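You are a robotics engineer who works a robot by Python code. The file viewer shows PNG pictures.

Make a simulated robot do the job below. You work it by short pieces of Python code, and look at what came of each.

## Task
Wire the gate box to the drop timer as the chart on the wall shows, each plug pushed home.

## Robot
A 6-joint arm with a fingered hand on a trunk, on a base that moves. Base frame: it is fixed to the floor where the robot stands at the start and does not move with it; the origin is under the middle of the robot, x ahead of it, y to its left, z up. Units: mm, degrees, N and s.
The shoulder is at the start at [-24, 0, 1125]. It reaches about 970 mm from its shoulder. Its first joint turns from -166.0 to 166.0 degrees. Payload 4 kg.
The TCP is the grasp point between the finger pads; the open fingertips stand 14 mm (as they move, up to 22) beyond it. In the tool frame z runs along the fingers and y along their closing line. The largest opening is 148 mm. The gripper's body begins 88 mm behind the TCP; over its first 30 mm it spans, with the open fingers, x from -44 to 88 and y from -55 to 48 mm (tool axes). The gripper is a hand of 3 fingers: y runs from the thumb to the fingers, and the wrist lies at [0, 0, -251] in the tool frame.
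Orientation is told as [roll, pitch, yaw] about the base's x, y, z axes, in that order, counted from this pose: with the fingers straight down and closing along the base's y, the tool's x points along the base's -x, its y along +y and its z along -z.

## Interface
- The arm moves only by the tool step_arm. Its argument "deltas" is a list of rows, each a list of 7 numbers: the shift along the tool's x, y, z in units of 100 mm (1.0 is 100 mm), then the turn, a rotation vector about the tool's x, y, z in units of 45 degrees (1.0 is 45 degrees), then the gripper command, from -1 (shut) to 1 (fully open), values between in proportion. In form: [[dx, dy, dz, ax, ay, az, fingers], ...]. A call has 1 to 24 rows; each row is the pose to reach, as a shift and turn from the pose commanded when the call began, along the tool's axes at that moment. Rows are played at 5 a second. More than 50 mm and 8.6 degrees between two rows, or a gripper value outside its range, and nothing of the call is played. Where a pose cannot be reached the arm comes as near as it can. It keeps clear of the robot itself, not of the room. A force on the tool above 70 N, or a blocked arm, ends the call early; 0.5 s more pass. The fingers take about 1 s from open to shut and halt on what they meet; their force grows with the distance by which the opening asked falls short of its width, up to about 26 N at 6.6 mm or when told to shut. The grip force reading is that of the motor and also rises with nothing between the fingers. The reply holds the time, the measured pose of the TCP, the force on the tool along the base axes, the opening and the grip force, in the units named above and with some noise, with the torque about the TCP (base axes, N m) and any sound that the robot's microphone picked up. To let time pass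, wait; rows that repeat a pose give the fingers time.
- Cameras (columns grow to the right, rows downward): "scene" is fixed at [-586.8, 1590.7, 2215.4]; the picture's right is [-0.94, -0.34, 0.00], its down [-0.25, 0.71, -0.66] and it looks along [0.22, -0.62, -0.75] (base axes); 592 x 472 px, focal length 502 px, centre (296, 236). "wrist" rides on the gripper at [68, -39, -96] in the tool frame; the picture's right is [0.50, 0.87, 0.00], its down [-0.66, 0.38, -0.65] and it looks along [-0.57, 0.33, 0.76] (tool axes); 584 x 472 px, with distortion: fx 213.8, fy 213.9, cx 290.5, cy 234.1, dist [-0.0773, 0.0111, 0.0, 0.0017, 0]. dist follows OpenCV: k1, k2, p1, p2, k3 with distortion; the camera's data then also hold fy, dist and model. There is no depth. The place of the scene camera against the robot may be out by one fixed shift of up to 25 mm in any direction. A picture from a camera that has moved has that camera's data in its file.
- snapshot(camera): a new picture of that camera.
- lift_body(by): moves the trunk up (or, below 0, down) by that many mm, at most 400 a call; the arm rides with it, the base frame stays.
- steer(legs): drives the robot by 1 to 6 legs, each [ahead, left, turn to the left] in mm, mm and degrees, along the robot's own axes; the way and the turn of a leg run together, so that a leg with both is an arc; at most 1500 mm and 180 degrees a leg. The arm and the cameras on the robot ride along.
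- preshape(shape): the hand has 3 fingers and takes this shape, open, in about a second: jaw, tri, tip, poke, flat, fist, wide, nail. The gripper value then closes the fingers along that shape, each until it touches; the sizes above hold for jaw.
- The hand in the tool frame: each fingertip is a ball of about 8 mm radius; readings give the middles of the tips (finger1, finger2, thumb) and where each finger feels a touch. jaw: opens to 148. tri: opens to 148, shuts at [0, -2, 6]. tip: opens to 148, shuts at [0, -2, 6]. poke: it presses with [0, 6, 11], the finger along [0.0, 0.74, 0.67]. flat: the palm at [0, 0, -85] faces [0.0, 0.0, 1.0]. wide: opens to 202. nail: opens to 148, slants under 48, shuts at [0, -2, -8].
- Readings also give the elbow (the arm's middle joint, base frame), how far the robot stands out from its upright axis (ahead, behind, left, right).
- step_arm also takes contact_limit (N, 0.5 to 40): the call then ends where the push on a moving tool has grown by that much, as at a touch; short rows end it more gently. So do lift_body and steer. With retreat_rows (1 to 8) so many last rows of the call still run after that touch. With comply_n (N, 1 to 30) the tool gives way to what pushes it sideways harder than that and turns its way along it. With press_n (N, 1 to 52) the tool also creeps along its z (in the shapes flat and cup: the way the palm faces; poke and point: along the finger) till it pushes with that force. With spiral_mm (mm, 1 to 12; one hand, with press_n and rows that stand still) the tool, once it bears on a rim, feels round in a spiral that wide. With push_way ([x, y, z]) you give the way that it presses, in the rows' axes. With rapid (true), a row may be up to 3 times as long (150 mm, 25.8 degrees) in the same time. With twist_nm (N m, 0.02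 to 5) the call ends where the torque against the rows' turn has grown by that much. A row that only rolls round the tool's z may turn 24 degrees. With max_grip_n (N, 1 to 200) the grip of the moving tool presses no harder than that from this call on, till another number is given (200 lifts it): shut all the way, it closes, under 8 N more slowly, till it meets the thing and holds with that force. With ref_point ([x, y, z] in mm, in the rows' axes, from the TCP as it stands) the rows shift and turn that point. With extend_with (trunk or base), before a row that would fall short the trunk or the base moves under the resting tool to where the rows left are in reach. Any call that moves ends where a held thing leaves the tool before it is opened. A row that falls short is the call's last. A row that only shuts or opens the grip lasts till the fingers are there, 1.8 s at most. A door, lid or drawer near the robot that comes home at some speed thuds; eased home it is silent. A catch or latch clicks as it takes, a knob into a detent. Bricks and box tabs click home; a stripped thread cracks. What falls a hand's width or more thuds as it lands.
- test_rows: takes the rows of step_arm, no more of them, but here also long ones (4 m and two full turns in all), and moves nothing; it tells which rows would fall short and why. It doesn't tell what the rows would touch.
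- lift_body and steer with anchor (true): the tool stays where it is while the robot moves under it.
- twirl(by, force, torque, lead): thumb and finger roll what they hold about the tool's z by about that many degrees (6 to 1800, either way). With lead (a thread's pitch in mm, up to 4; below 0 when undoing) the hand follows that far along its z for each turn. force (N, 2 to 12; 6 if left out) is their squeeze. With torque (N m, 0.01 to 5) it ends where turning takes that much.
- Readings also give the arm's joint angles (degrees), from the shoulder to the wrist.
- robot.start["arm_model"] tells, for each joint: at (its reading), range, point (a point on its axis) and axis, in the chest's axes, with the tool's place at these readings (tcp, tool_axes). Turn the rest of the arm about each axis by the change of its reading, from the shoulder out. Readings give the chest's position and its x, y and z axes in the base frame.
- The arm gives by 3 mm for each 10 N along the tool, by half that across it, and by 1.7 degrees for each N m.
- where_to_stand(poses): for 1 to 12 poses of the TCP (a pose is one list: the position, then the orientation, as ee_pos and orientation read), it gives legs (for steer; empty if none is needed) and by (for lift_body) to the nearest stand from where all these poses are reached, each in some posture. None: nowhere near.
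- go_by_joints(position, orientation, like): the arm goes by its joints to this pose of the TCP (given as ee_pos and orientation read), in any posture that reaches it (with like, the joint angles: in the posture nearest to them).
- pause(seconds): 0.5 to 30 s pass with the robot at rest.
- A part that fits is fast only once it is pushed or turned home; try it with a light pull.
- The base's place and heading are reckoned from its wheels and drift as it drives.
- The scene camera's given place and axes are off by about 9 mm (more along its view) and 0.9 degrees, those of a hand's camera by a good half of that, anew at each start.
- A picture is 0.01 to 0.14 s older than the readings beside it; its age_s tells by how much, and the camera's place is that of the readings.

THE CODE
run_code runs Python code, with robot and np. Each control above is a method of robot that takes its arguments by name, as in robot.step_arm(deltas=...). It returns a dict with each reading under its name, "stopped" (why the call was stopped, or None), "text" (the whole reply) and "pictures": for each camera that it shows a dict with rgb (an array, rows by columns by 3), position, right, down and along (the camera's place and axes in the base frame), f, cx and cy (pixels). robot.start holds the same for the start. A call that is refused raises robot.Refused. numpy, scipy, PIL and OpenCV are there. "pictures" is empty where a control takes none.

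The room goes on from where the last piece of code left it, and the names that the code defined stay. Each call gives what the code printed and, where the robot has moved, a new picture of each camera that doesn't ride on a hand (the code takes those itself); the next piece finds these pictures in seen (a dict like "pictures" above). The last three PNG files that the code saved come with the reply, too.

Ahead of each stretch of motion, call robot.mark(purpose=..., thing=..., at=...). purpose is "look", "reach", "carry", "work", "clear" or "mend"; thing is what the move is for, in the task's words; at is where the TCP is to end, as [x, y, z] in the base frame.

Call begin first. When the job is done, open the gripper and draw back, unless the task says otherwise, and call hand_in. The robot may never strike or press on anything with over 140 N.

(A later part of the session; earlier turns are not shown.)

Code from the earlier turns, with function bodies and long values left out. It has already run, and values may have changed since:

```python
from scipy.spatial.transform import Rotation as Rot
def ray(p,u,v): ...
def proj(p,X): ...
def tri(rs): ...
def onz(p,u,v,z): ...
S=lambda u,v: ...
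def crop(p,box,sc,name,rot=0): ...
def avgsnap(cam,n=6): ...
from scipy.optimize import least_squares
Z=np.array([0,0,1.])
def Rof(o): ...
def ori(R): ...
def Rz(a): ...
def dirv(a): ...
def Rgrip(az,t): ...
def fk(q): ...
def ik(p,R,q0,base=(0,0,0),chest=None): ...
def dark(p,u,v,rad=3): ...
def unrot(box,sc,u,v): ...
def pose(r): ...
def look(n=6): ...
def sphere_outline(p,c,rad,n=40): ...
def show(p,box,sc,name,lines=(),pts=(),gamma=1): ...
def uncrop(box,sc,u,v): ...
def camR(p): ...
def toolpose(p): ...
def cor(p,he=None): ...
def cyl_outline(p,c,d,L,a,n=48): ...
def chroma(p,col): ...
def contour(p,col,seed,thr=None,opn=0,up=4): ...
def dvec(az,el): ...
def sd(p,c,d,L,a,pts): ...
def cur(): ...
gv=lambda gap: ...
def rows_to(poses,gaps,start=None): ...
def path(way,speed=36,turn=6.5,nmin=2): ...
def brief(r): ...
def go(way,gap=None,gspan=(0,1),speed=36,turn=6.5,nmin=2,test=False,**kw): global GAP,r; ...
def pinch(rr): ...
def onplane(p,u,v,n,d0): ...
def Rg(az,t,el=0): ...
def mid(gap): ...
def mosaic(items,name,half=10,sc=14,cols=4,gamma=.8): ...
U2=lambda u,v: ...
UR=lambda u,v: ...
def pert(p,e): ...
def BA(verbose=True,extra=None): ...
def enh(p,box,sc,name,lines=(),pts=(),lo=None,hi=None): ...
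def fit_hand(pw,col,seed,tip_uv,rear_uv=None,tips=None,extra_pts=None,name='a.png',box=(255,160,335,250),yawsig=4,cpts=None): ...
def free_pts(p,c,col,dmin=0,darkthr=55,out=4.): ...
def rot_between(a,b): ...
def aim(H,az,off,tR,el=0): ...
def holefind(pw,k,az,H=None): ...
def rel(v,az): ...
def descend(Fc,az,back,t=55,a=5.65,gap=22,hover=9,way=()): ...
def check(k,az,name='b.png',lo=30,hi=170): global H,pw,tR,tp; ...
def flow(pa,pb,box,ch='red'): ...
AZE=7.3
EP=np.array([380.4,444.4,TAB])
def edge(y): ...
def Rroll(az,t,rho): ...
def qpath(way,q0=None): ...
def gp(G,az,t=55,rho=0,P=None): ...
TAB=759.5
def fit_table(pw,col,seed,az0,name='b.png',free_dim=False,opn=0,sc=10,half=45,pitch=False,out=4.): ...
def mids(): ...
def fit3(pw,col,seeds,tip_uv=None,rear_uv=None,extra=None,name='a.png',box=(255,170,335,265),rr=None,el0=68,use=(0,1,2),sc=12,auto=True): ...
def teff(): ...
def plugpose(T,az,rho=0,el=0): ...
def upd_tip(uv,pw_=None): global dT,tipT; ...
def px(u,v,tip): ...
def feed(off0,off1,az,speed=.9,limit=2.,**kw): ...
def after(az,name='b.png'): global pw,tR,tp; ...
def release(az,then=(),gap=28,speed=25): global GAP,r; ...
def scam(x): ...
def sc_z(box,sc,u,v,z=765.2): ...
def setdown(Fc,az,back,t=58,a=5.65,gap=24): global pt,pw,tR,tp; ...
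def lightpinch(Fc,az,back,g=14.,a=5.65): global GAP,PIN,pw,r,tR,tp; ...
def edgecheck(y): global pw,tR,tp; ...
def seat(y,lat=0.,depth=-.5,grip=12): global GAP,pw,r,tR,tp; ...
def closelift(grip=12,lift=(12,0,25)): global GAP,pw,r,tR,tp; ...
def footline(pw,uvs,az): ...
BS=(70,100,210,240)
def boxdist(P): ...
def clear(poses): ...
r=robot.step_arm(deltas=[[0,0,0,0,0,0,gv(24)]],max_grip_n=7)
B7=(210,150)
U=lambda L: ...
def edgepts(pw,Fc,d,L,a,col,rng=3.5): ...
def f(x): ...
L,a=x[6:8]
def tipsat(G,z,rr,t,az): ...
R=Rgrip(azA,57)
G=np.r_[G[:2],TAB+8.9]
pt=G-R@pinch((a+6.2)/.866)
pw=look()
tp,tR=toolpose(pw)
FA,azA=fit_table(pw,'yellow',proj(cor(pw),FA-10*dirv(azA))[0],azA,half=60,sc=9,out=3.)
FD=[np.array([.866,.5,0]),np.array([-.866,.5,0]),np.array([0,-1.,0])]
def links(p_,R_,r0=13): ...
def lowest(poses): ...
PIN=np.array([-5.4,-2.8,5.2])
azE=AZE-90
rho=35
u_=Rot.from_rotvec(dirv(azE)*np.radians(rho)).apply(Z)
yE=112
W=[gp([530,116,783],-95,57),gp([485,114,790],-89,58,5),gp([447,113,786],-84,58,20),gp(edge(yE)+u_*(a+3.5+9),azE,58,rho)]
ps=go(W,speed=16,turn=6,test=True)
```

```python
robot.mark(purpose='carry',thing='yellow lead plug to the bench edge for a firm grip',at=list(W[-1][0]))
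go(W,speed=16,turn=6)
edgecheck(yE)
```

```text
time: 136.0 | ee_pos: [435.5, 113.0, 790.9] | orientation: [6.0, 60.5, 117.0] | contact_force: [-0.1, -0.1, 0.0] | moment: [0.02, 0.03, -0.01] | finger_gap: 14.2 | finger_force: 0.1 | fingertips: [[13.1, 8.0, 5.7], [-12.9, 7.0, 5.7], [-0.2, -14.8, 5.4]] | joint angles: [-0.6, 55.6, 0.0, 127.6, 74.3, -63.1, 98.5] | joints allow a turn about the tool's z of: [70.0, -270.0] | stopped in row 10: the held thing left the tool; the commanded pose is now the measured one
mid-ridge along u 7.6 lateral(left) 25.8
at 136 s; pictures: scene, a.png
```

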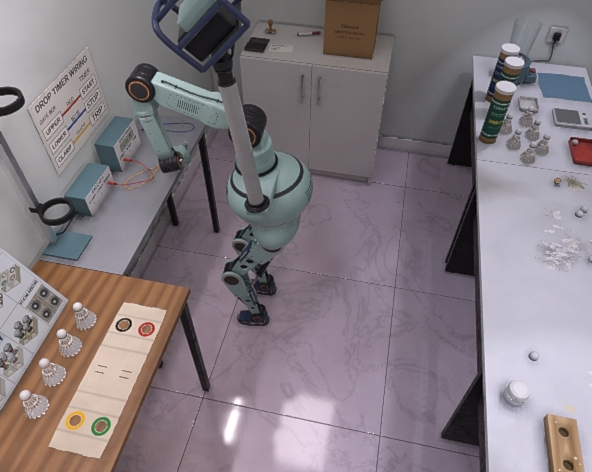

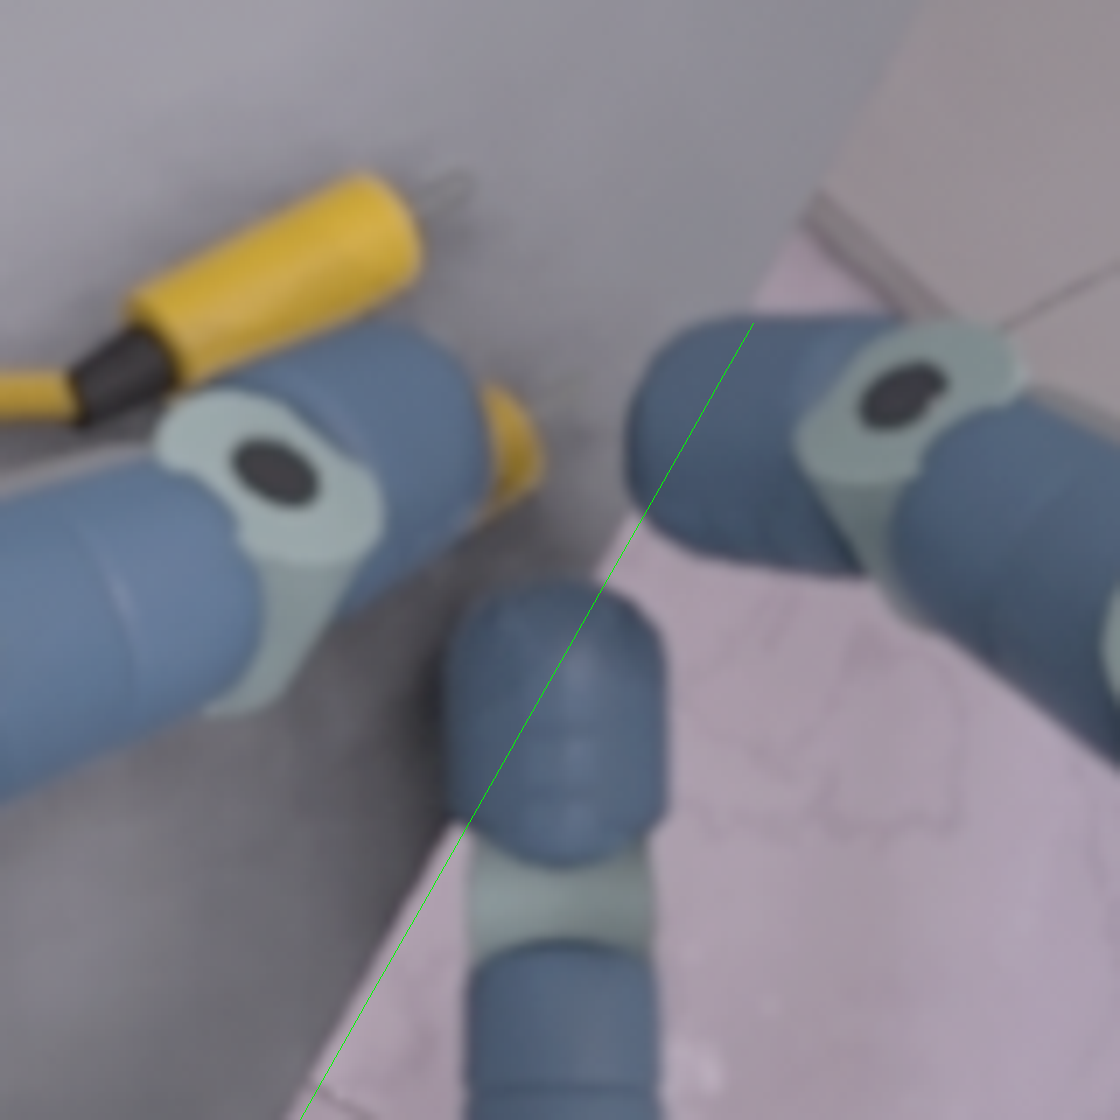

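```python
pw=look(12);p=cor(pw);tp,tR=toolpose(pw)
show(pw,(0,0,584,472),2,'a.png',gamma=.8)
sc=avgsnap('scene');crop(sc,BS,7,'c.png')
Y2,az2=fit_table(pw,'yellow',uncrop(B7,7,290,270),-100,name='b.png',half=45,sc=10,out=3.)
for nm,uv,z in(('front top',(535,440),769),('front',(500,440),765.5),('tip',(588,375),765.5)): P_=onz(p,*uncrop(B7,7,*uv),z);print(nm,P_,(P_-EP)@dirv(AZE))
print([(tp+tR@np.array(t_)).round(1) for t_ in r['fingertips']])
```

```text
yellow front [468.14  85.2  765.15] az -101.3 el -0.0 L 28.0 a 5.65 res 0.16 n 112
front top [442.5   92.05 769.  ] 16.827615867157142
front [444.71  92.75 765.5 ] 19.110689645401596
tip [442.3   79.14 765.5 ] 14.989634658143245
[array([433.2,  99.8, 798.7]), array([428.3, 111.6, 776. ]), array([451.3, 114.4, 786.1])]
at 136 s; pictures: a.png, c.png, b.png
```

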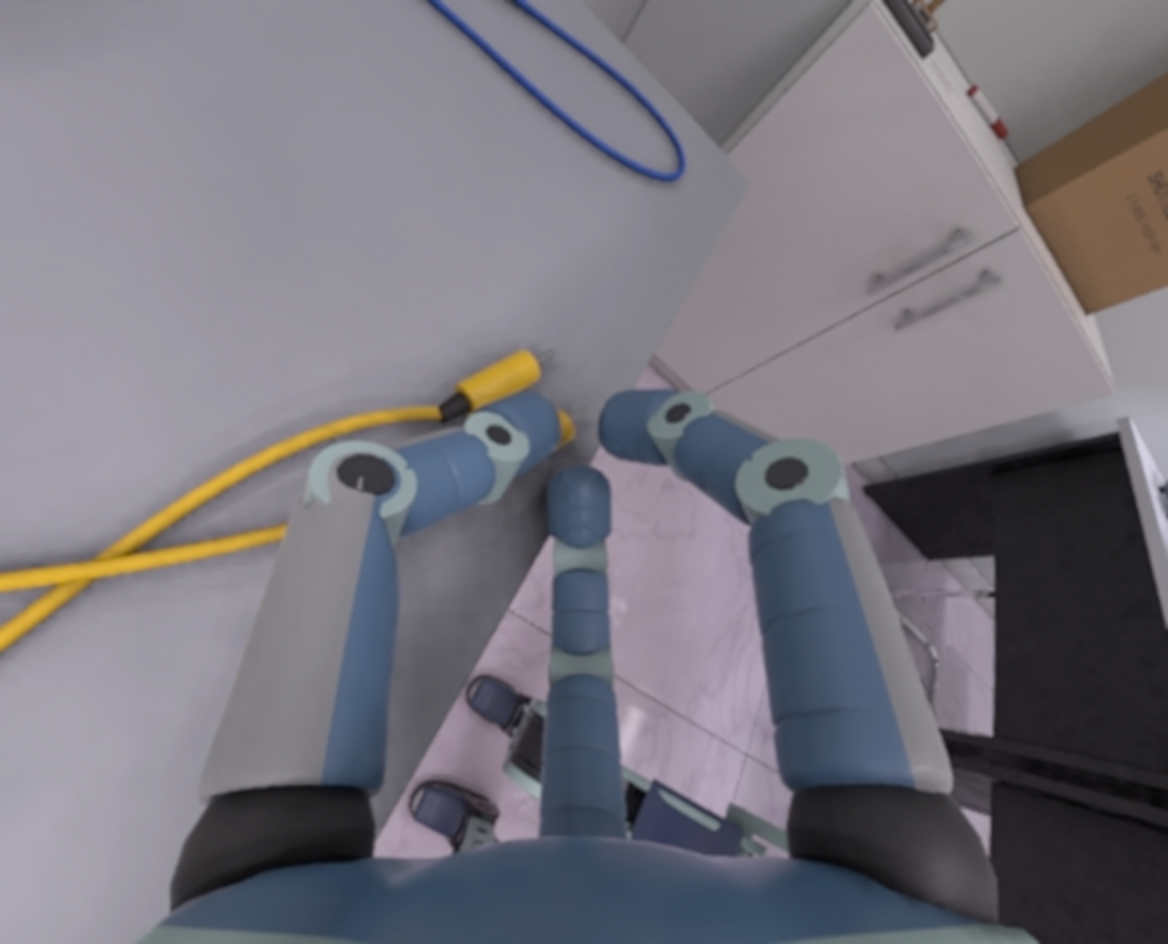

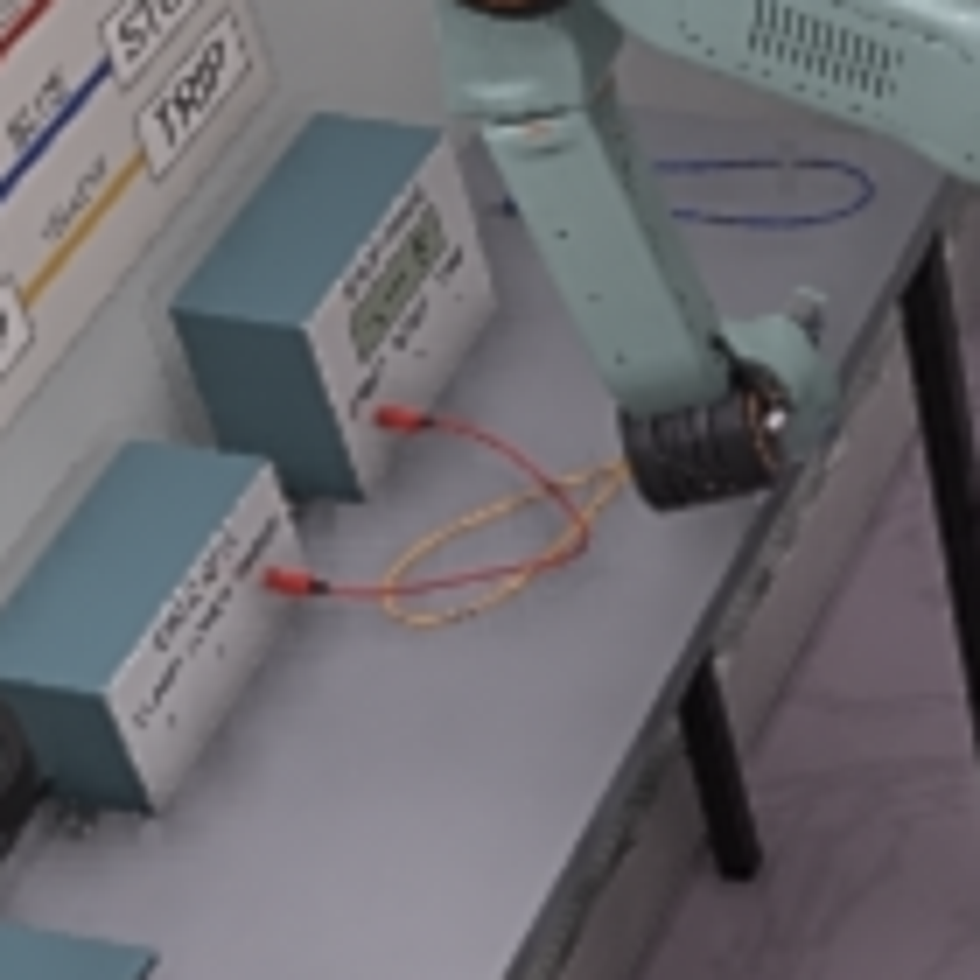

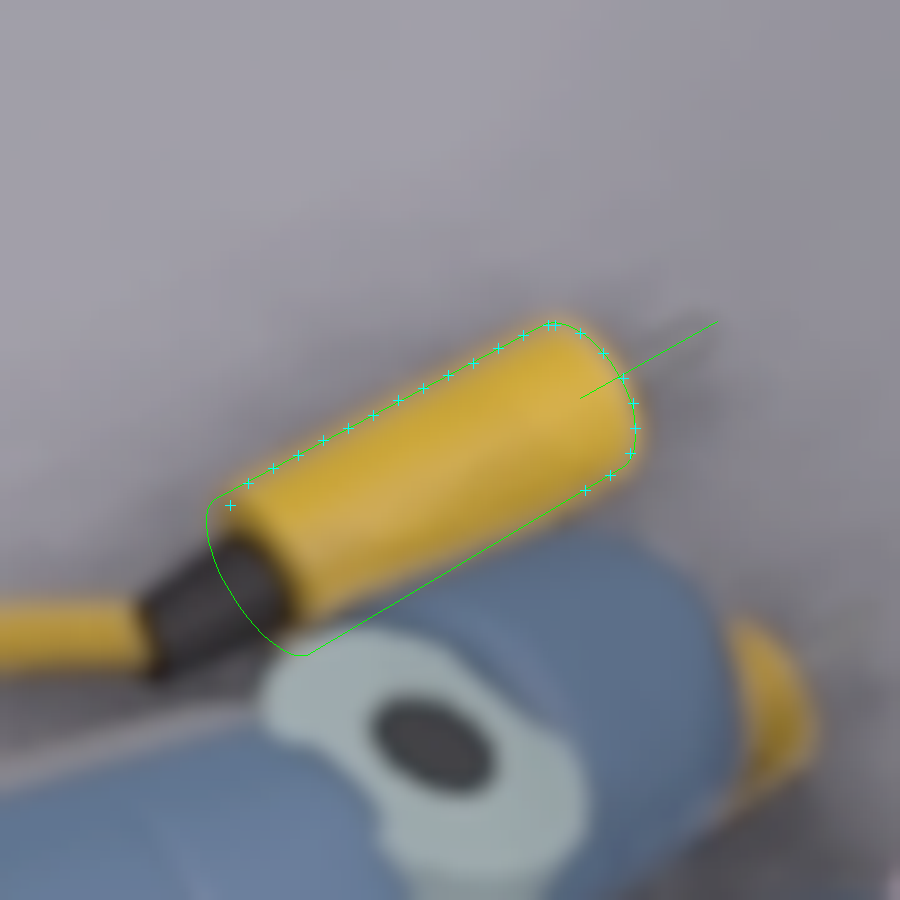

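```python
enh(pw,(265,190,310,235),20,'a.png',lo=60,hi=170)
for uv in[(0,583),(120,565),(220,545),(285,533)]: P_=onz(p,uv[0]/2,uv[1]/2,763.5);print(P_,(P_-EP)@dirv(AZE))
```

```text
[511.99 217.73 763.5 ] 101.71758274356615
[499.61 202.23 763.5 ] 87.46814790476112
[488.32 186.1  763.5 ] 74.22047337536445
[479.94 174.57 763.5 ] 64.448218749418
at 136 s; pictures: a.png
```

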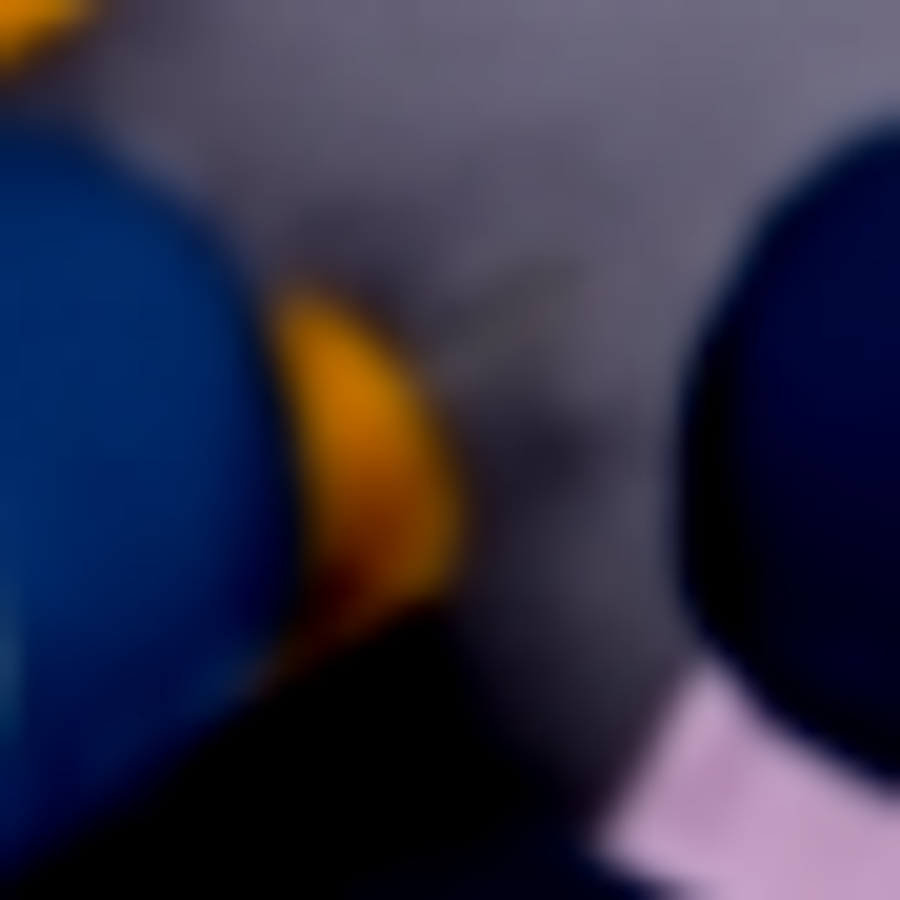

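```python
bx=(265,190);U=lambda L:np.array([uncrop(bx,20,*q) for q in L])
c1=U([(300,280),(360,318),(415,385),(452,460),(465,530),(450,595),(380,637),(300,682)]);t1=U([(585,278)])[0]
def f(y):
    Fc=np.r_[y[:2],TAB+5.9];d=dirv(y[2]);return np.r_[sd(p,Fc-14*d,d,28,5.9,c1),proj(p,Fc+14*d)[0]-t1]
s=least_squares(f,[444,93,-102]);print(s.x,s.fun.round(1));FA,azA=np.r_[s.x[:2],TAB+5.9],s.x[2]
ins=lambda P_:(np.asarray(P_)-EP)@dirv(AZE)
for b in(0,21,24,28,38): print(b,FA-b*dirv(azA),ins(FA-b*dirv(azA)).round(1),'  y2',Y2-b*dirv(az2),ins(Y2-b*dirv(az2)).round(1))
TH=np.array([0,-20.,6])
def thumbat(i,y,h,rho,t,az): return gp(edge(y)+i*dirv(AZE)+h*Z,az,t,rho,P=TH)
def tabdist(P_): return np.hypot(np.clip(-ins(P_)-1.5,0,None),np.clip(P_[...,2]-TAB,0,None))
print(EP)
W=[thumbat(37,110,22,10,46,-93),thumbat(38,109.5,12.5,3,42,-96),thumbat(31,110,11.5,6,44,-96),thumbat(24,110,10,17,51,-93),thumbat(17,110,8.5,33,58,-90)]
ps=go(W,speed=4.5,turn=4.5,test=True,gap=24,gspan=(0,.2))
for p_,R_ in ps:
    Lk=links(p_,R_,20);print(Lk[3].round(1),Lk[0].round(1),ins(Lk[[3,0]]).round(1),tabdist(Lk).round(1))
```

```text
[ 444.57   91.93 -101.92] [ 0.9  0.4 -0.  -0.1 -0.   0.8  0.4 -0.1  1.  -0.4]
0 [444.57  91.93 765.4 ] 18.9   y2 [468.14  85.2  765.15] 41.4
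21 [448.91 112.48 765.4 ] 25.8   y2 [472.24 105.79 765.15] 48.1
24 [449.53 115.42 765.4 ] 26.8   y2 [472.83 108.73 765.15] 49.0
28 [450.35 119.33 765.4 ] 28.1   y2 [473.61 112.66 765.15] 50.3
38 [452.42 129.11 765.4 ] 31.4   y2 [475.57 122.46 765.15] 53.5
[380.4 444.4 760. ]
17 every row is in reach
fingertips at the last pose, as now bent (base frame): [[413.0, 99.0, 778.0], [413.0, 111.0, 755.0], [435.0, 111.0, 769.0]]
[456.5 116.4 785.9] [424.4 113.5 773.1] [33.8  1.6] [13.6 14.  29.6 26.4 33.1 48.5]
[457.4 116.1 785.2] [424.7 114.4 774. ] [34.7  2. ] [14.5 15.3 30.9 25.7 32.6 49. ]
[458.3 115.8 784.4] [425.  115.4 774.9] [35.5  2.5] [15.4 16.8 32.7 24.9 31.9 49.3]
[459.1 115.6 783.6] [425.4 116.3 775.7] [36.3  2.9] [16.2 18.5 34.9 24.1 31.1 49.3]
[459.8 115.4 782.7] [425.8 117.2 776.7] [37.   3.4] [17.2 20.3 37.6 23.2 30.2 49. ]
[460.7 115.2 778.7] [426.4 117.9 774.6] [37.8  4.1] [15.1 19.4 37.6 19.2 26.  45.2]
[461.1 115.  773.5] [426.7 118.5 771.5] [38.2  4.5] [12.  17.4 36.7 14.  20.5 39.9]
[458.5 114.8 772.7] [424.1 118.4 770. ] [35.6  2. ] [10.5 16.4 35.2 13.2 19.7 39. ]
[454.  114.6 772.2] [419.7 118.2 768.6] [31.1 -2.5] [ 9.1 17.  34.9 12.7 19.4 38.4]
[451.5 114.4 771.9] [417.4 117.5 766.2] [28.5 -4.8] [ 7.4 16.5 32.7 12.4 19.2 37.9]
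[449.3 114.1 771.3] [415.6 116.6 763.6] [26.3 -6.7] [ 6.6 16.8 31.3 11.8 18.8 37. ]
[447.3 113.9 770.7] [414.1 115.8 761. ] [24.3 -8.3] [ 7.  17.8 30.8 11.2 18.3 35.9]
[445.5 113.6 770.3] [413.  115.1 758.5] [22.5 -9.6] [ 8.1 19.  30.9 10.8 18.3 35.6]
[443.7 113.4 770. ] [412.  114.5 756. ] [ 20.7 -10.5] [ 9.  19.8 31.7 10.5 18.3 35.3]
[442.  113.2 769.6] [411.3 113.9 753.5] [ 19.  -11.3] [ 9.8 20.3 32.6 10.1 18.2 34.8]
[440.5 113.1 769.2] [410.9 113.3 751.2] [ 17.5 -11.8] [10.3 20.5 33.   9.7 18.1 34.3]
[439.8 113.  768.9] [410.8 113.  750.1] [ 16.8 -12. ] [10.5 20.5 33.1  9.4 18.  33.9]
at 136 s; pictures: scene
```

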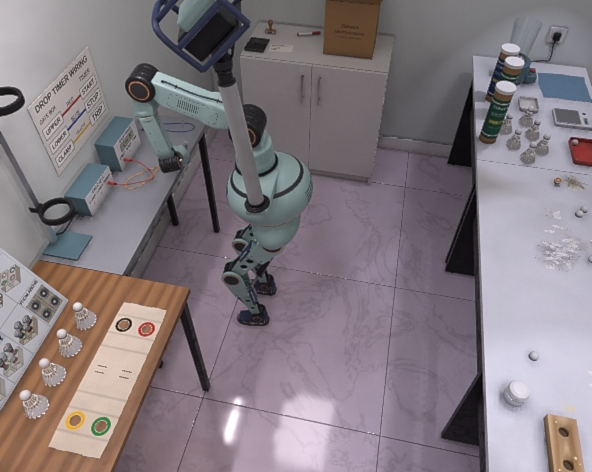

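```python
W=[thumbat(38,110,22,8,46,-93),thumbat(39,109.5,12.5,2,42,-96),thumbat(31,110,11.8,2,45,-95),thumbat(22,110,10.8,8,51,-93)]
ps=go(W,speed=4.5,turn=5,test=True,gap=24,gspan=(0,.2))
print([tabdist(links(p_,R_,20)).min().round(1) for p_,R_ in ps])
robot.mark(purpose='mend',thing='slide the dropped yellow plug to the bench edge',at=list(W[-1][0]))
go(W,speed=4.5,turn=5,gap=24,gspan=(0,.2),contact_limit=4)
edgecheck(yE);print([(tp+tR@np.array(t_)).round(1) for t_ in r['fingertips']])
```

```text
12 every row is in reach
fingertips at the last pose, as now bent (base frame): [[423.0, 98.0, 789.0], [414.0, 113.0, 770.0], [440.0, 112.0, 774.0]]
[np.float64(13.9), np.float64(15.1), np.float64(16.3), np.float64(17.3), np.float64(18.4), np.float64(15.3), np.float64(12.5), np.float64(12.1), np.float64(11.8), np.float64(11.3), np.float64(11.8), np.float64(11.9)]
time: 138.9 | ee_pos: [425.7, 112.7, 782.5] | orientation: [23.0, 47.3, 123.3] | contact_force: [-1.0, -0.9, 0.4] | moment: [0.02, 0.0, -0.03] | finger_gap: 23.7 | finger_force: 0.1 | fingertips: [[17.1, 10.3, 6.2], [-17.7, 9.2, 5.9], [0.5, -19.9, 6.2]] | joint angles: [2.3, 51.7, 0.0, 121.3, 93.4, -51.0, 70.8] | joints allow a turn about the tool's z of: [100.0, -240.0]
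mid-ridge along u 4.9 lateral(left) 9.1
[array([422.5,  95.7, 792.2]), array([410.5, 116. , 766.5]), array([444.3, 113.2, 772. ])]
at 139 s; pictures: scene, a.png
```

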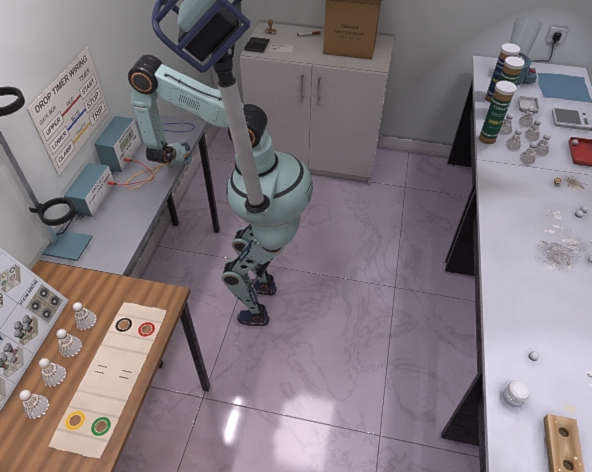

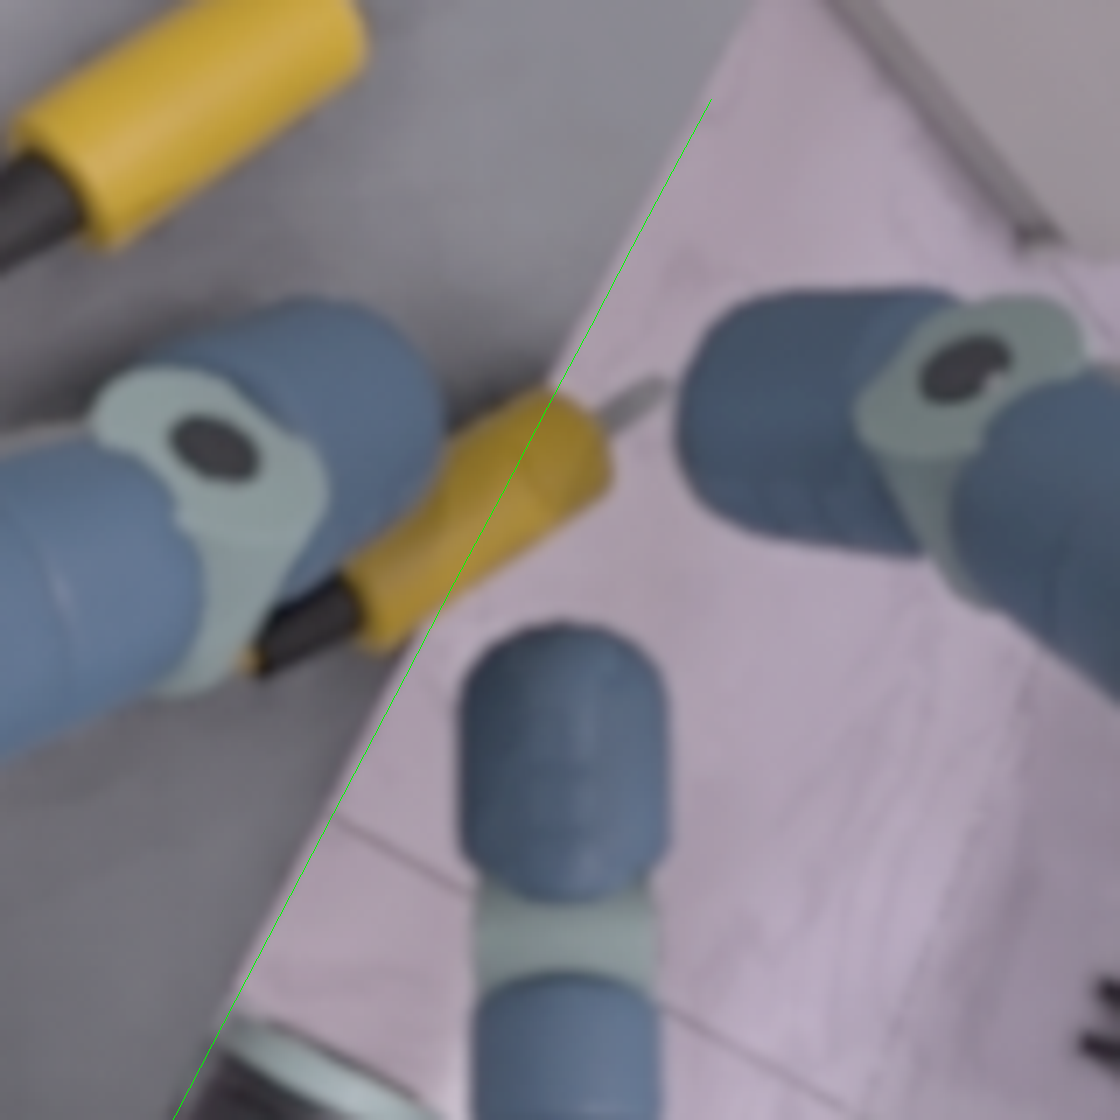

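```python
pw=look(12);p=cor(pw);tp,tR=toolpose(pw)
ca=edgepts(pw,np.r_[424,95,765.4],dirv(-108),28,6,'yellow',rng=5)
FA,azA=fit_table(pw,'yellow',uncrop(B7,7,520,480),-108,half=40,sc=10,out=3.,pitch=True)
t1=uncrop(B7,7,668,380)
ca=edgepts(pw,FA,dirv(azA),28,6,'yellow')
def f(y):
    Fc=np.r_[y[:2],TAB+5.9];d=dirv(y[2]);return np.r_[sd(p,Fc-14*d,d,28,5.9,ca),3*(proj(p,Fc+14*d)[0]-t1)]
s=least_squares(f,np.r_[FA[:2],azA],loss='soft_l1',f_scale=.5);print(s.x,np.abs(s.fun).mean());FA,azA=np.r_[s.x[:2],TAB+5.9],s.x[2]
for b in(0,14,21,24,28,38): print(b,FA-b*dirv(azA),ins(FA-b*dirv(azA)).round(1))
for uv in[(745,5),(640,210),(550,375),(410,645),(300,860),(228,1000)]: print(ins(onz(p,*uncrop(B7,7,*uv),TAB)).round(1),end=' ')
show(pw,(0,0,584,472),2,'a.png',[cyl_outline(p,FA-14*dirv(azA),dirv(azA),28,5.9)[0]],gamma=.8)
```

```text
yellow front [424.53  97.   765.15] az -113.2 el -9.4 L 28.0 a 5.65 res 0.12 n 92
[ 424.35   96.36 -110.61] 0.18607561707052334
0 [424.35  96.36 765.4 ] -0.6
14 [429.28 109.46 765.4 ] 5.9
21 [431.74 116.01 765.4 ] 9.2
24 [432.8  118.82 765.4 ] 10.6
28 [434.21 122.56 765.4 ] 12.5
38 [437.73 131.93 765.4 ] 17.2
1.6 1.0 1.2 0.8 0.5 0.4
at 139 s; pictures: b.png, a.png
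```

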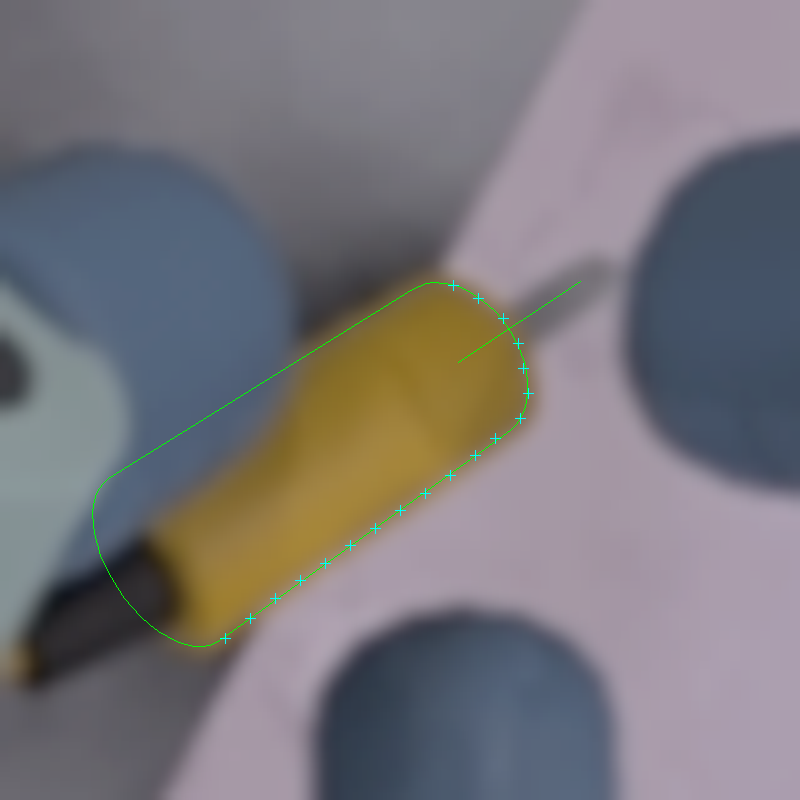

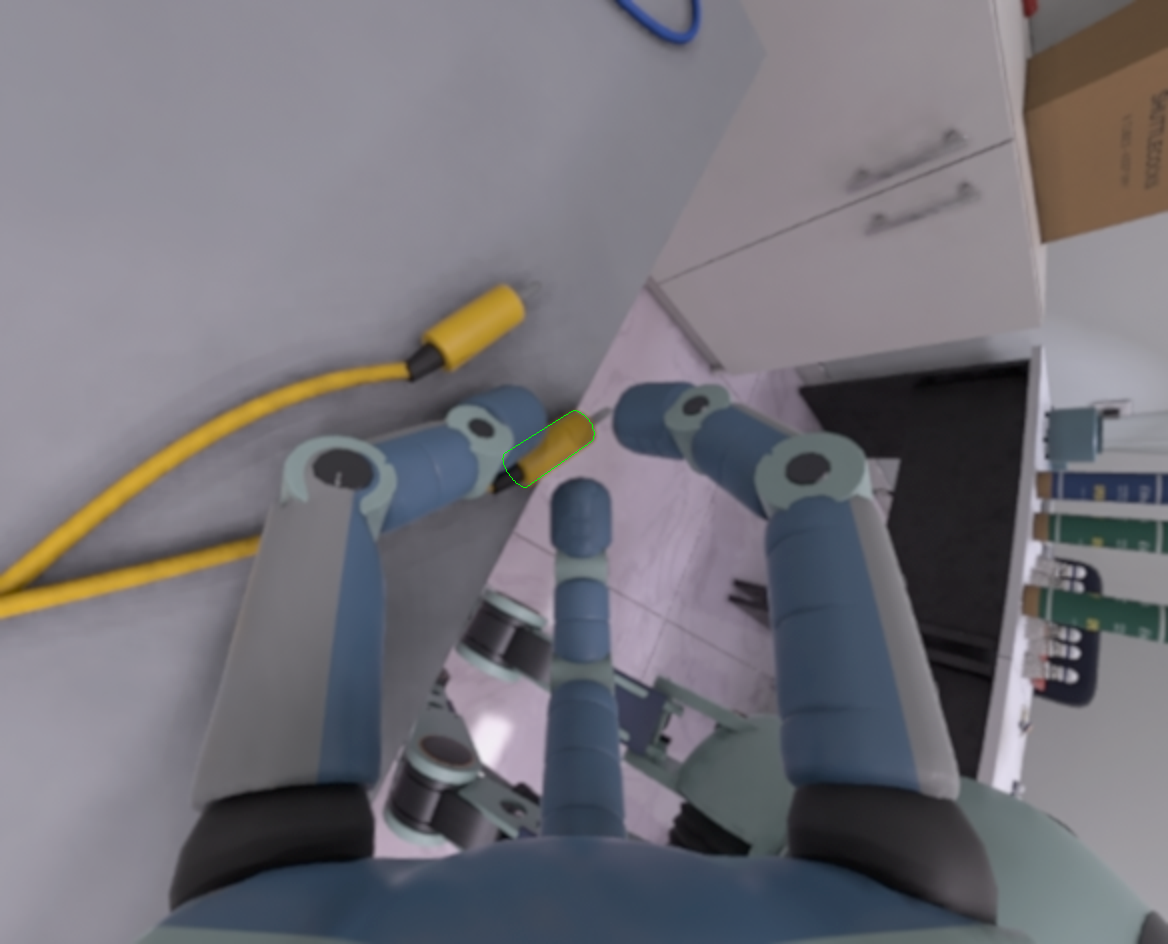

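```python
CC=np.array([0,0,5.]);C=np.array([420.6,114.1,765.9])
W=[thumbat(20.5,110.8,10.8,22,54,-97),gp(C,-103,58,40,P=CC)]
ps=go(W,speed=3,turn=5,test=True)
for p_,R_ in ps:
    Lk=links(p_,R_,20);print(Lk[3].round(1),Lk[0].round(1),ins(Lk[[3,0]]).round(1),(tabdist(Lk-2.4*dirv(AZE)*0)).round(1))
print(ins(links(*W[-1],11.5)).round(1),(links(*W[-1],11.5)[:,2]-TAB).round(1))
```

```text
9 every row is in reach
fingertips at the last pose, as now bent (base frame): [[408.0, 105.0, 779.0], [414.0, 119.0, 749.0], [440.0, 114.0, 771.0]]
[444.1 114.4 772.1] [410.  116.5 766.2] [ 21.2 -12.3] [12.7 22.8 36.3 12.6 18.1 34.2]
[444.  114.2 771.8] [410.4 117.  763.5] [ 21.1 -11.8] [11.  20.9 32.8 12.3 18.4 34.7]
[443.7 114.2 771.5] [410.9 117.6 760.8] [ 20.8 -11.2] [ 9.8 19.5 29.7 12.  18.8 35.3]
[443.3 114.2 771.3] [411.5 118.2 758.3] [ 20.5 -10.6] [ 9.1 18.2 27.1 11.8 19.2 35.9]
[442.8 114.2 771.1] [412.  118.8 755.8] [ 19.9 -10. ] [ 8.5 16.7 24.9 11.6 19.5 36.2]
[442.2 114.3 770.9] [412.6 119.4 753.5] [19.3 -9.3] [ 7.8 15.2 22.5 11.4 19.9 36.5]
[441.4 114.5 770.7] [413.3 120.1 751.3] [18.6 -8.6] [ 7.1 13.5 19.9 11.2 20.3 36.8]
[440.5 114.9 770.6] [413.9 120.7 749.2] [17.7 -7.9] [ 6.4 11.7 17.2 11.1 20.6 37.1]
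[440.  115.1 770.5] [414.2 121.  748.3] [17.3 -7.6] [ 6.1 10.9 15.8 11.  20.8 37.3]
[ -5.3 -10.  -15.9   9.1  24.2  41.2] [ -3.7 -11.8 -15.    9.1  18.9  36.1]
at 139 s; pictures: scene
```

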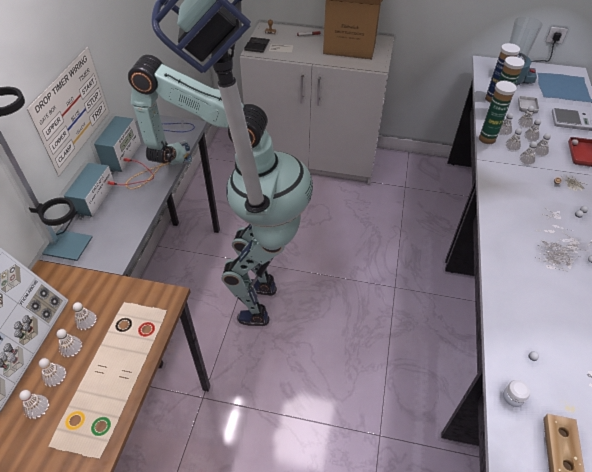

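```python
C=np.array([419.9,114.2,766.0])
W=[thumbat(20.3,110.8,10.8,21,54,-96),gp(C,-100,58,36,P=CC)]
for r0 in(20,11.5): Lk=links(*W[-1],r0);print(ins(Lk).round(1),(Lk[:,2]-TAB).round(1))
robot.mark(purpose='reach',thing='yellow lead plug at the bench edge',at=list(W[-1][0]))
go(W,speed=3,turn=5,contact_limit=3)
edgecheck(yE);print([(tp+tR@np.array(t_)).round(1) for t_ in r['fingertips']],tp+tR@CC)
```

```text
[ -9.8 -16.1 -22.9  16.9  32.   45.4] [-10.5 -17.7 -16.8   9.8  18.9  35.1]
[ -6.8 -13.1 -21.1   8.6  23.7  40.3] [ -3.3 -10.5 -12.5   8.4  17.5  34.3]
time: 140.9 | ee_pos: [419.4, 118.9, 768.6] | orientation: [-21.7, 62.6, 76.3] | contact_force: [0.1, 0.2, 0.8] | moment: [-0.01, 0.01, 0.0] | finger_gap: 23.7 | finger_force: 0.0 | fingertips: [[17.1, 10.3, 6.2], [-17.7, 9.2, 5.9], [0.5, -19.9, 6.2]] | joint angles: [-3.4, 61.5, 0.0, 119.7, 88.4, -65.1, 110.6] | joints allow a turn about the tool's z of: [60.0, -280.0]
mid-ridge along u -3.4 lateral(left) 2.8
[array([408.4, 104.5, 778.9]), array([413.3, 120.4, 748.4]), array([439.9, 114.8, 769.3])] [420.21 114.19 766.02]
at 141 s; pictures: scene, a.png
```

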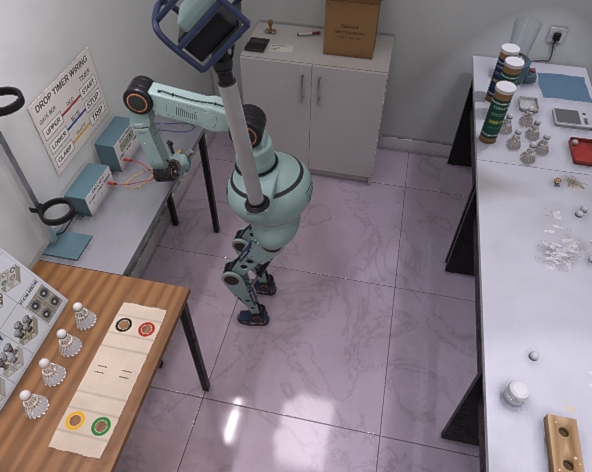

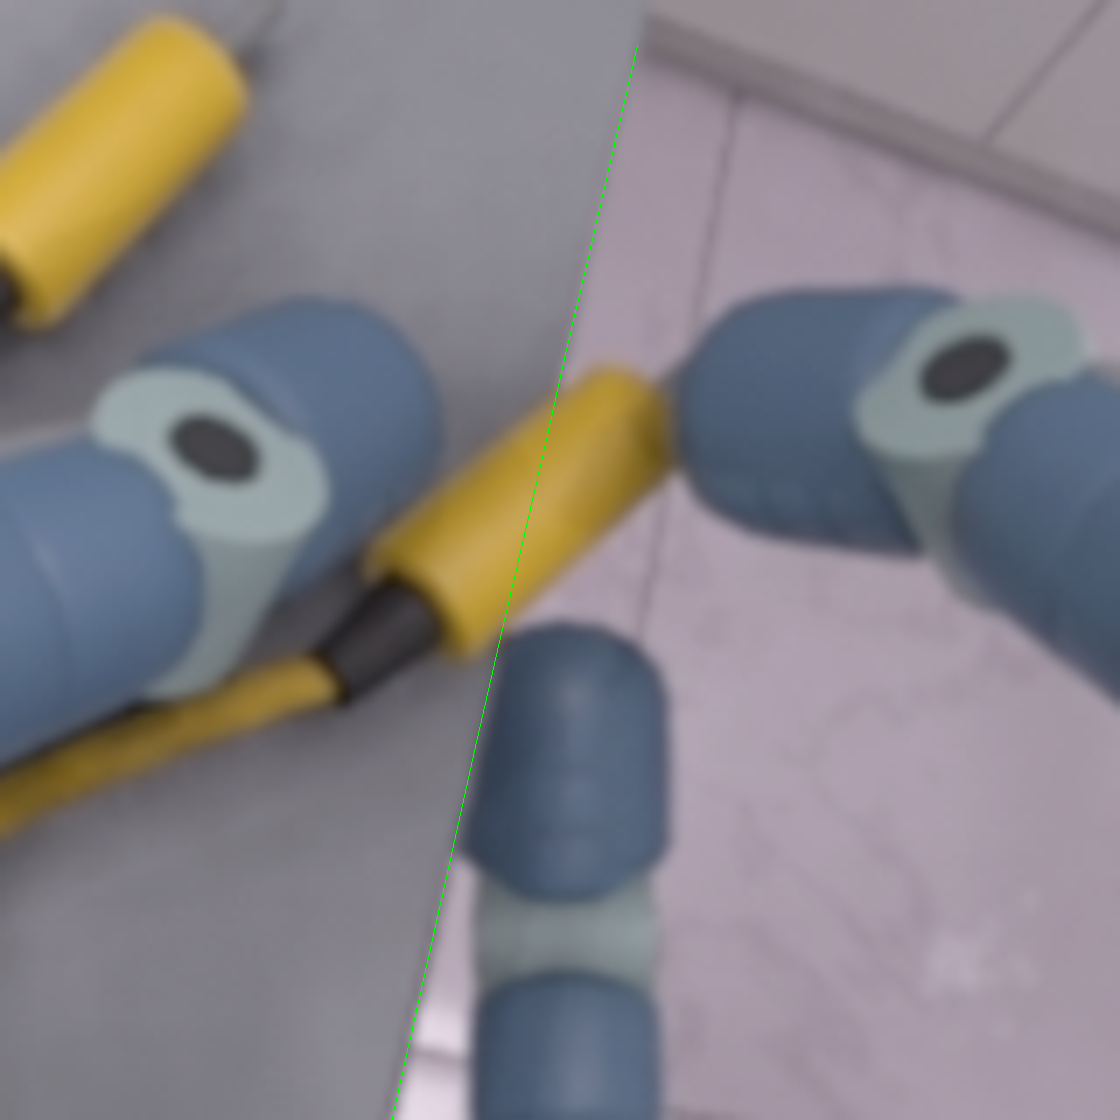

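```python
pw=look(12);p=cor(pw);tp,tR=toolpose(pw)
F0,az0=fit_table(pw,'yellow',uncrop(B7,7,520,500),-112,half=40,sc=10,out=3.,name=None)
ca=edgepts(pw,F0,dirv(az0),28,6,'yellow')
def f(y):
    d=dvec(y[2],y[3]);Cc=np.r_[y[:2],TAB+5.9];return np.r_[sd(p,Cc,d,28,5.9,ca),y[3]*.05]
s=least_squares(f,np.r_[(F0-14*dirv(az0))[:2],az0,0],loss='soft_l1',f_scale=.5);print(s.x,np.abs(s.fun).mean());d=dvec(*s.x[2:]);FA=np.r_[s.x[:2],TAB+5.9]+14*d
for b in(0,14,21,24,28): print(b,ins(FA-b*d).round(1),'tool',tR.T@(FA-b*d-tp))
print(tR.T@d)
show(pw,(250,190,330,260),12,'a.png',[cyl_outline(p,FA-14*d,d,28,5.9)[0]],pts=ca[::2],gamma=.8)
```

```text
yellow front [418.59  99.99 765.15] az -113.7 el -0.0 L 28.0 a 5.65 res 0.24 n 127
[ 424.    112.42 -113.4    -5.65] 0.23366262781121497
0 -6.1 tool [ 4.92  3.46 18.51]
14 1.1 tool [-0.18 -3.44  7.45]
21 4.6 tool [-2.72 -6.9   1.92]
24 6.1 tool [-3.82 -8.37 -0.45]
28 8.2 tool [ -5.27 -10.35  -3.61]
[0.36 0.49 0.79]
at 141 s; pictures: a.png
```

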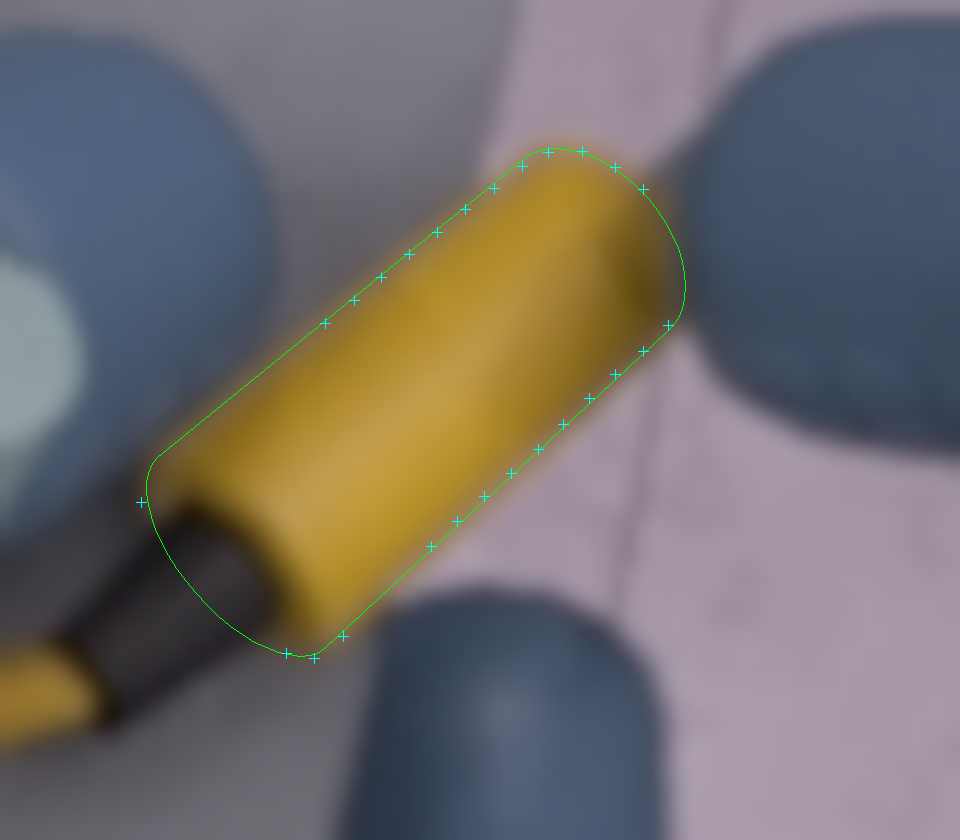

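```python
C2=C+3.3*dirv(AZE+90)
robot.mark(purpose='reach',thing='yellow lead plug at the bench edge',at=list(gp(C2,-101,59,36,P=CC)[0]))
go([gp(C2,-101,59,36,P=CC)],speed=3,contact_limit=3)
r=robot.step_arm(deltas=[[0,0,0,0,0,0,-1]]*2,max_grip_n=7);GAP=0;brief(r)
pw=look(12);tp,tR=toolpose(pw);show(pw,(210,150,370,310),7,'a.png',gamma=.7)
```

```text
time: 141.8 | ee_pos: [419.6, 122.2, 767.3] | orientation: [-21.2, 63.6, 74.8] | contact_force: [0.2, 0.2, 0.4] | moment: [-0.01, -0.03, 0.04] | finger_gap: 23.7 | finger_force: 0.0 | fingertips: [[17.1, 10.3, 6.2], [-17.7, 9.2, 5.9], [0.5, -19.9, 6.2]] | joint angles: [-4.2, 62.2, 0.0, 117.8, 92.0, -65.7, 108.5] | joints allow a turn about the tool's z of: [60.0, -280.0]
time: 142.9 | ee_pos: [419.5, 121.8, 767.7] | orientation: [-21.2, 63.7, 74.8] | contact_force: [0.5, -0.4, 1.6] | mean force: [-0.56, -0.14, 0.76] | moment: [-0.04, -0.02, -0.02] | finger_gap: 8.4 | finger_force: 4.4 | fingertips: [[11.7, 5.6, 4.3], [-11.4, 8.4, 5.8], [0.8, -9.7, 6.1]] | touch: [[6.1, 5.2, 6.8], [-6.6, 4.0, 4.7], [-2.7, -6.1, 8.7]] | joint angles: [-4.1, 62.2, 0.0, 117.8, 92.0, -65.8, 108.5] | joints allow a turn about the tool's z of: [60.0, -280.0]
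at 143 s; pictures: scene, a.png
```

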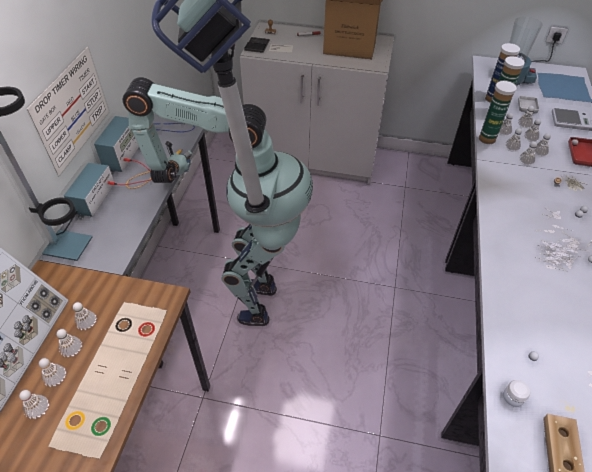

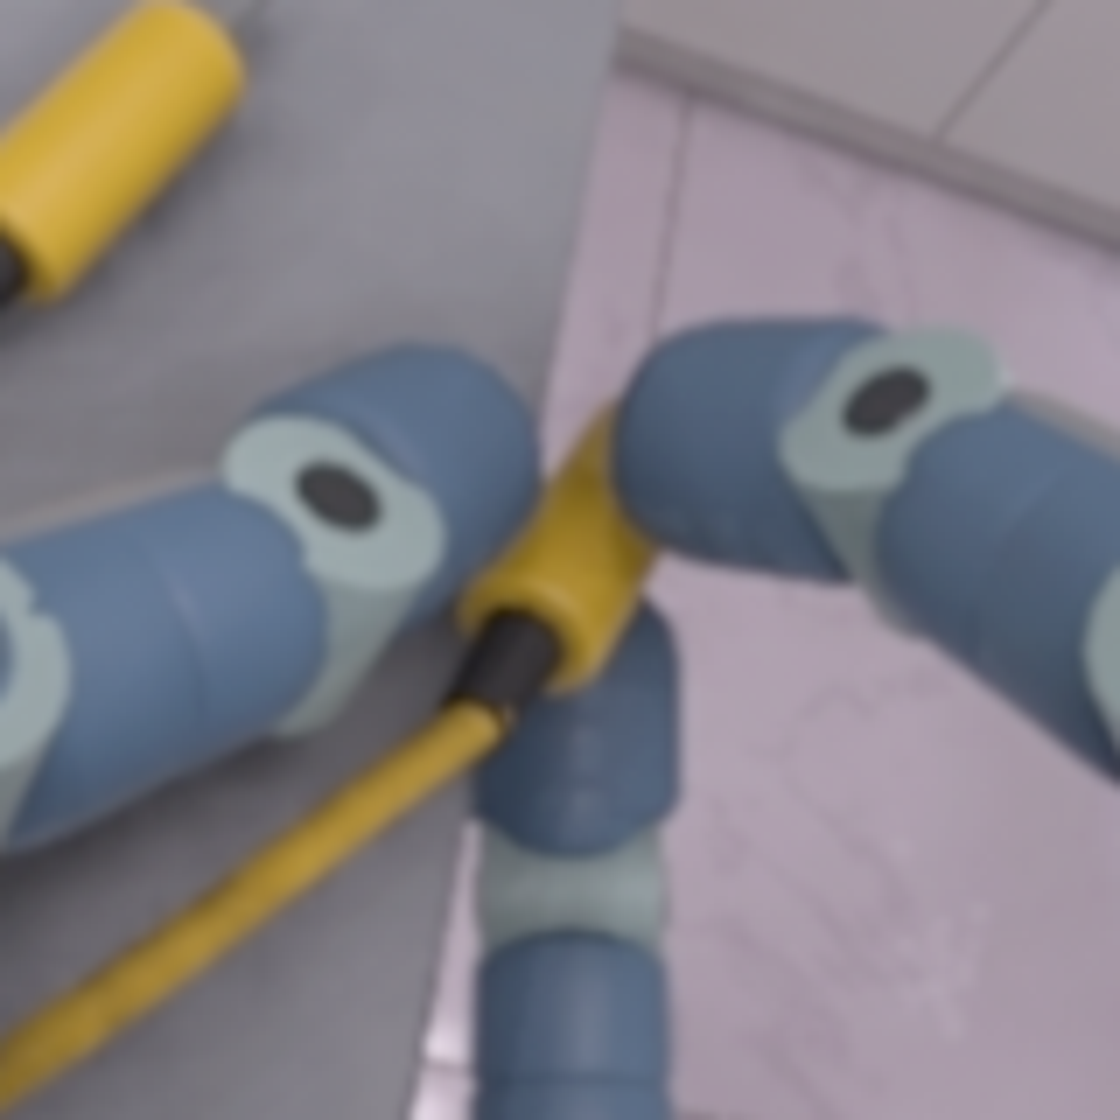

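```python
closelift(lift=(10,8,30))
```

```text
time: 143.6 | ee_pos: [419.4, 121.8, 767.7] | orientation: [-21.2, 63.7, 74.8] | contact_force: [-0.2, -1.0, 1.5] | mean force: [-0.09, -0.64, 1.1] | moment: [0.0, 0.01, 0.02] | finger_gap: 9.1 | finger_force: 8.6 | fingertips: [[11.0, 6.3, 5.5], [-11.2, 6.6, 6.0], [-0.4, -9.3, 4.9]] | touch: [[6.0, 4.5, 5.4], [-7.2, 5.0, 4.9], [-0.8, -4.8, 6.1]] | joint angles: [-4.1, 62.2, 0.0, 117.8, 92.0, -65.8, 108.5] | joints allow a turn about the tool's z of: [60.0, -280.0]
time: 145.2 | ee_pos: [428.5, 129.8, 798.0] | orientation: [-21.2, 63.8, 74.8] | contact_force: [0.0, 1.1, -1.2] | moment: [0.01, -0.01, -0.03] | finger_gap: 9.1 | finger_force: 8.7 | fingertips: [[11.4, 7.3, 4.6], [-11.7, 7.8, 4.9], [-0.4, -9.3, 4.9]] | touch: [[6.1, 4.7, 5.1], [-5.8, 5.2, 4.1], [-1.1, -3.5, 3.4]] | joint angles: [-5.1, 57.5, 0.0, 119.3, 94.5, -65.9, 104.9] | joints allow a turn about the tool's z of: [60.0, -270.0]
at 145 s; pictures: scene, b.png
```

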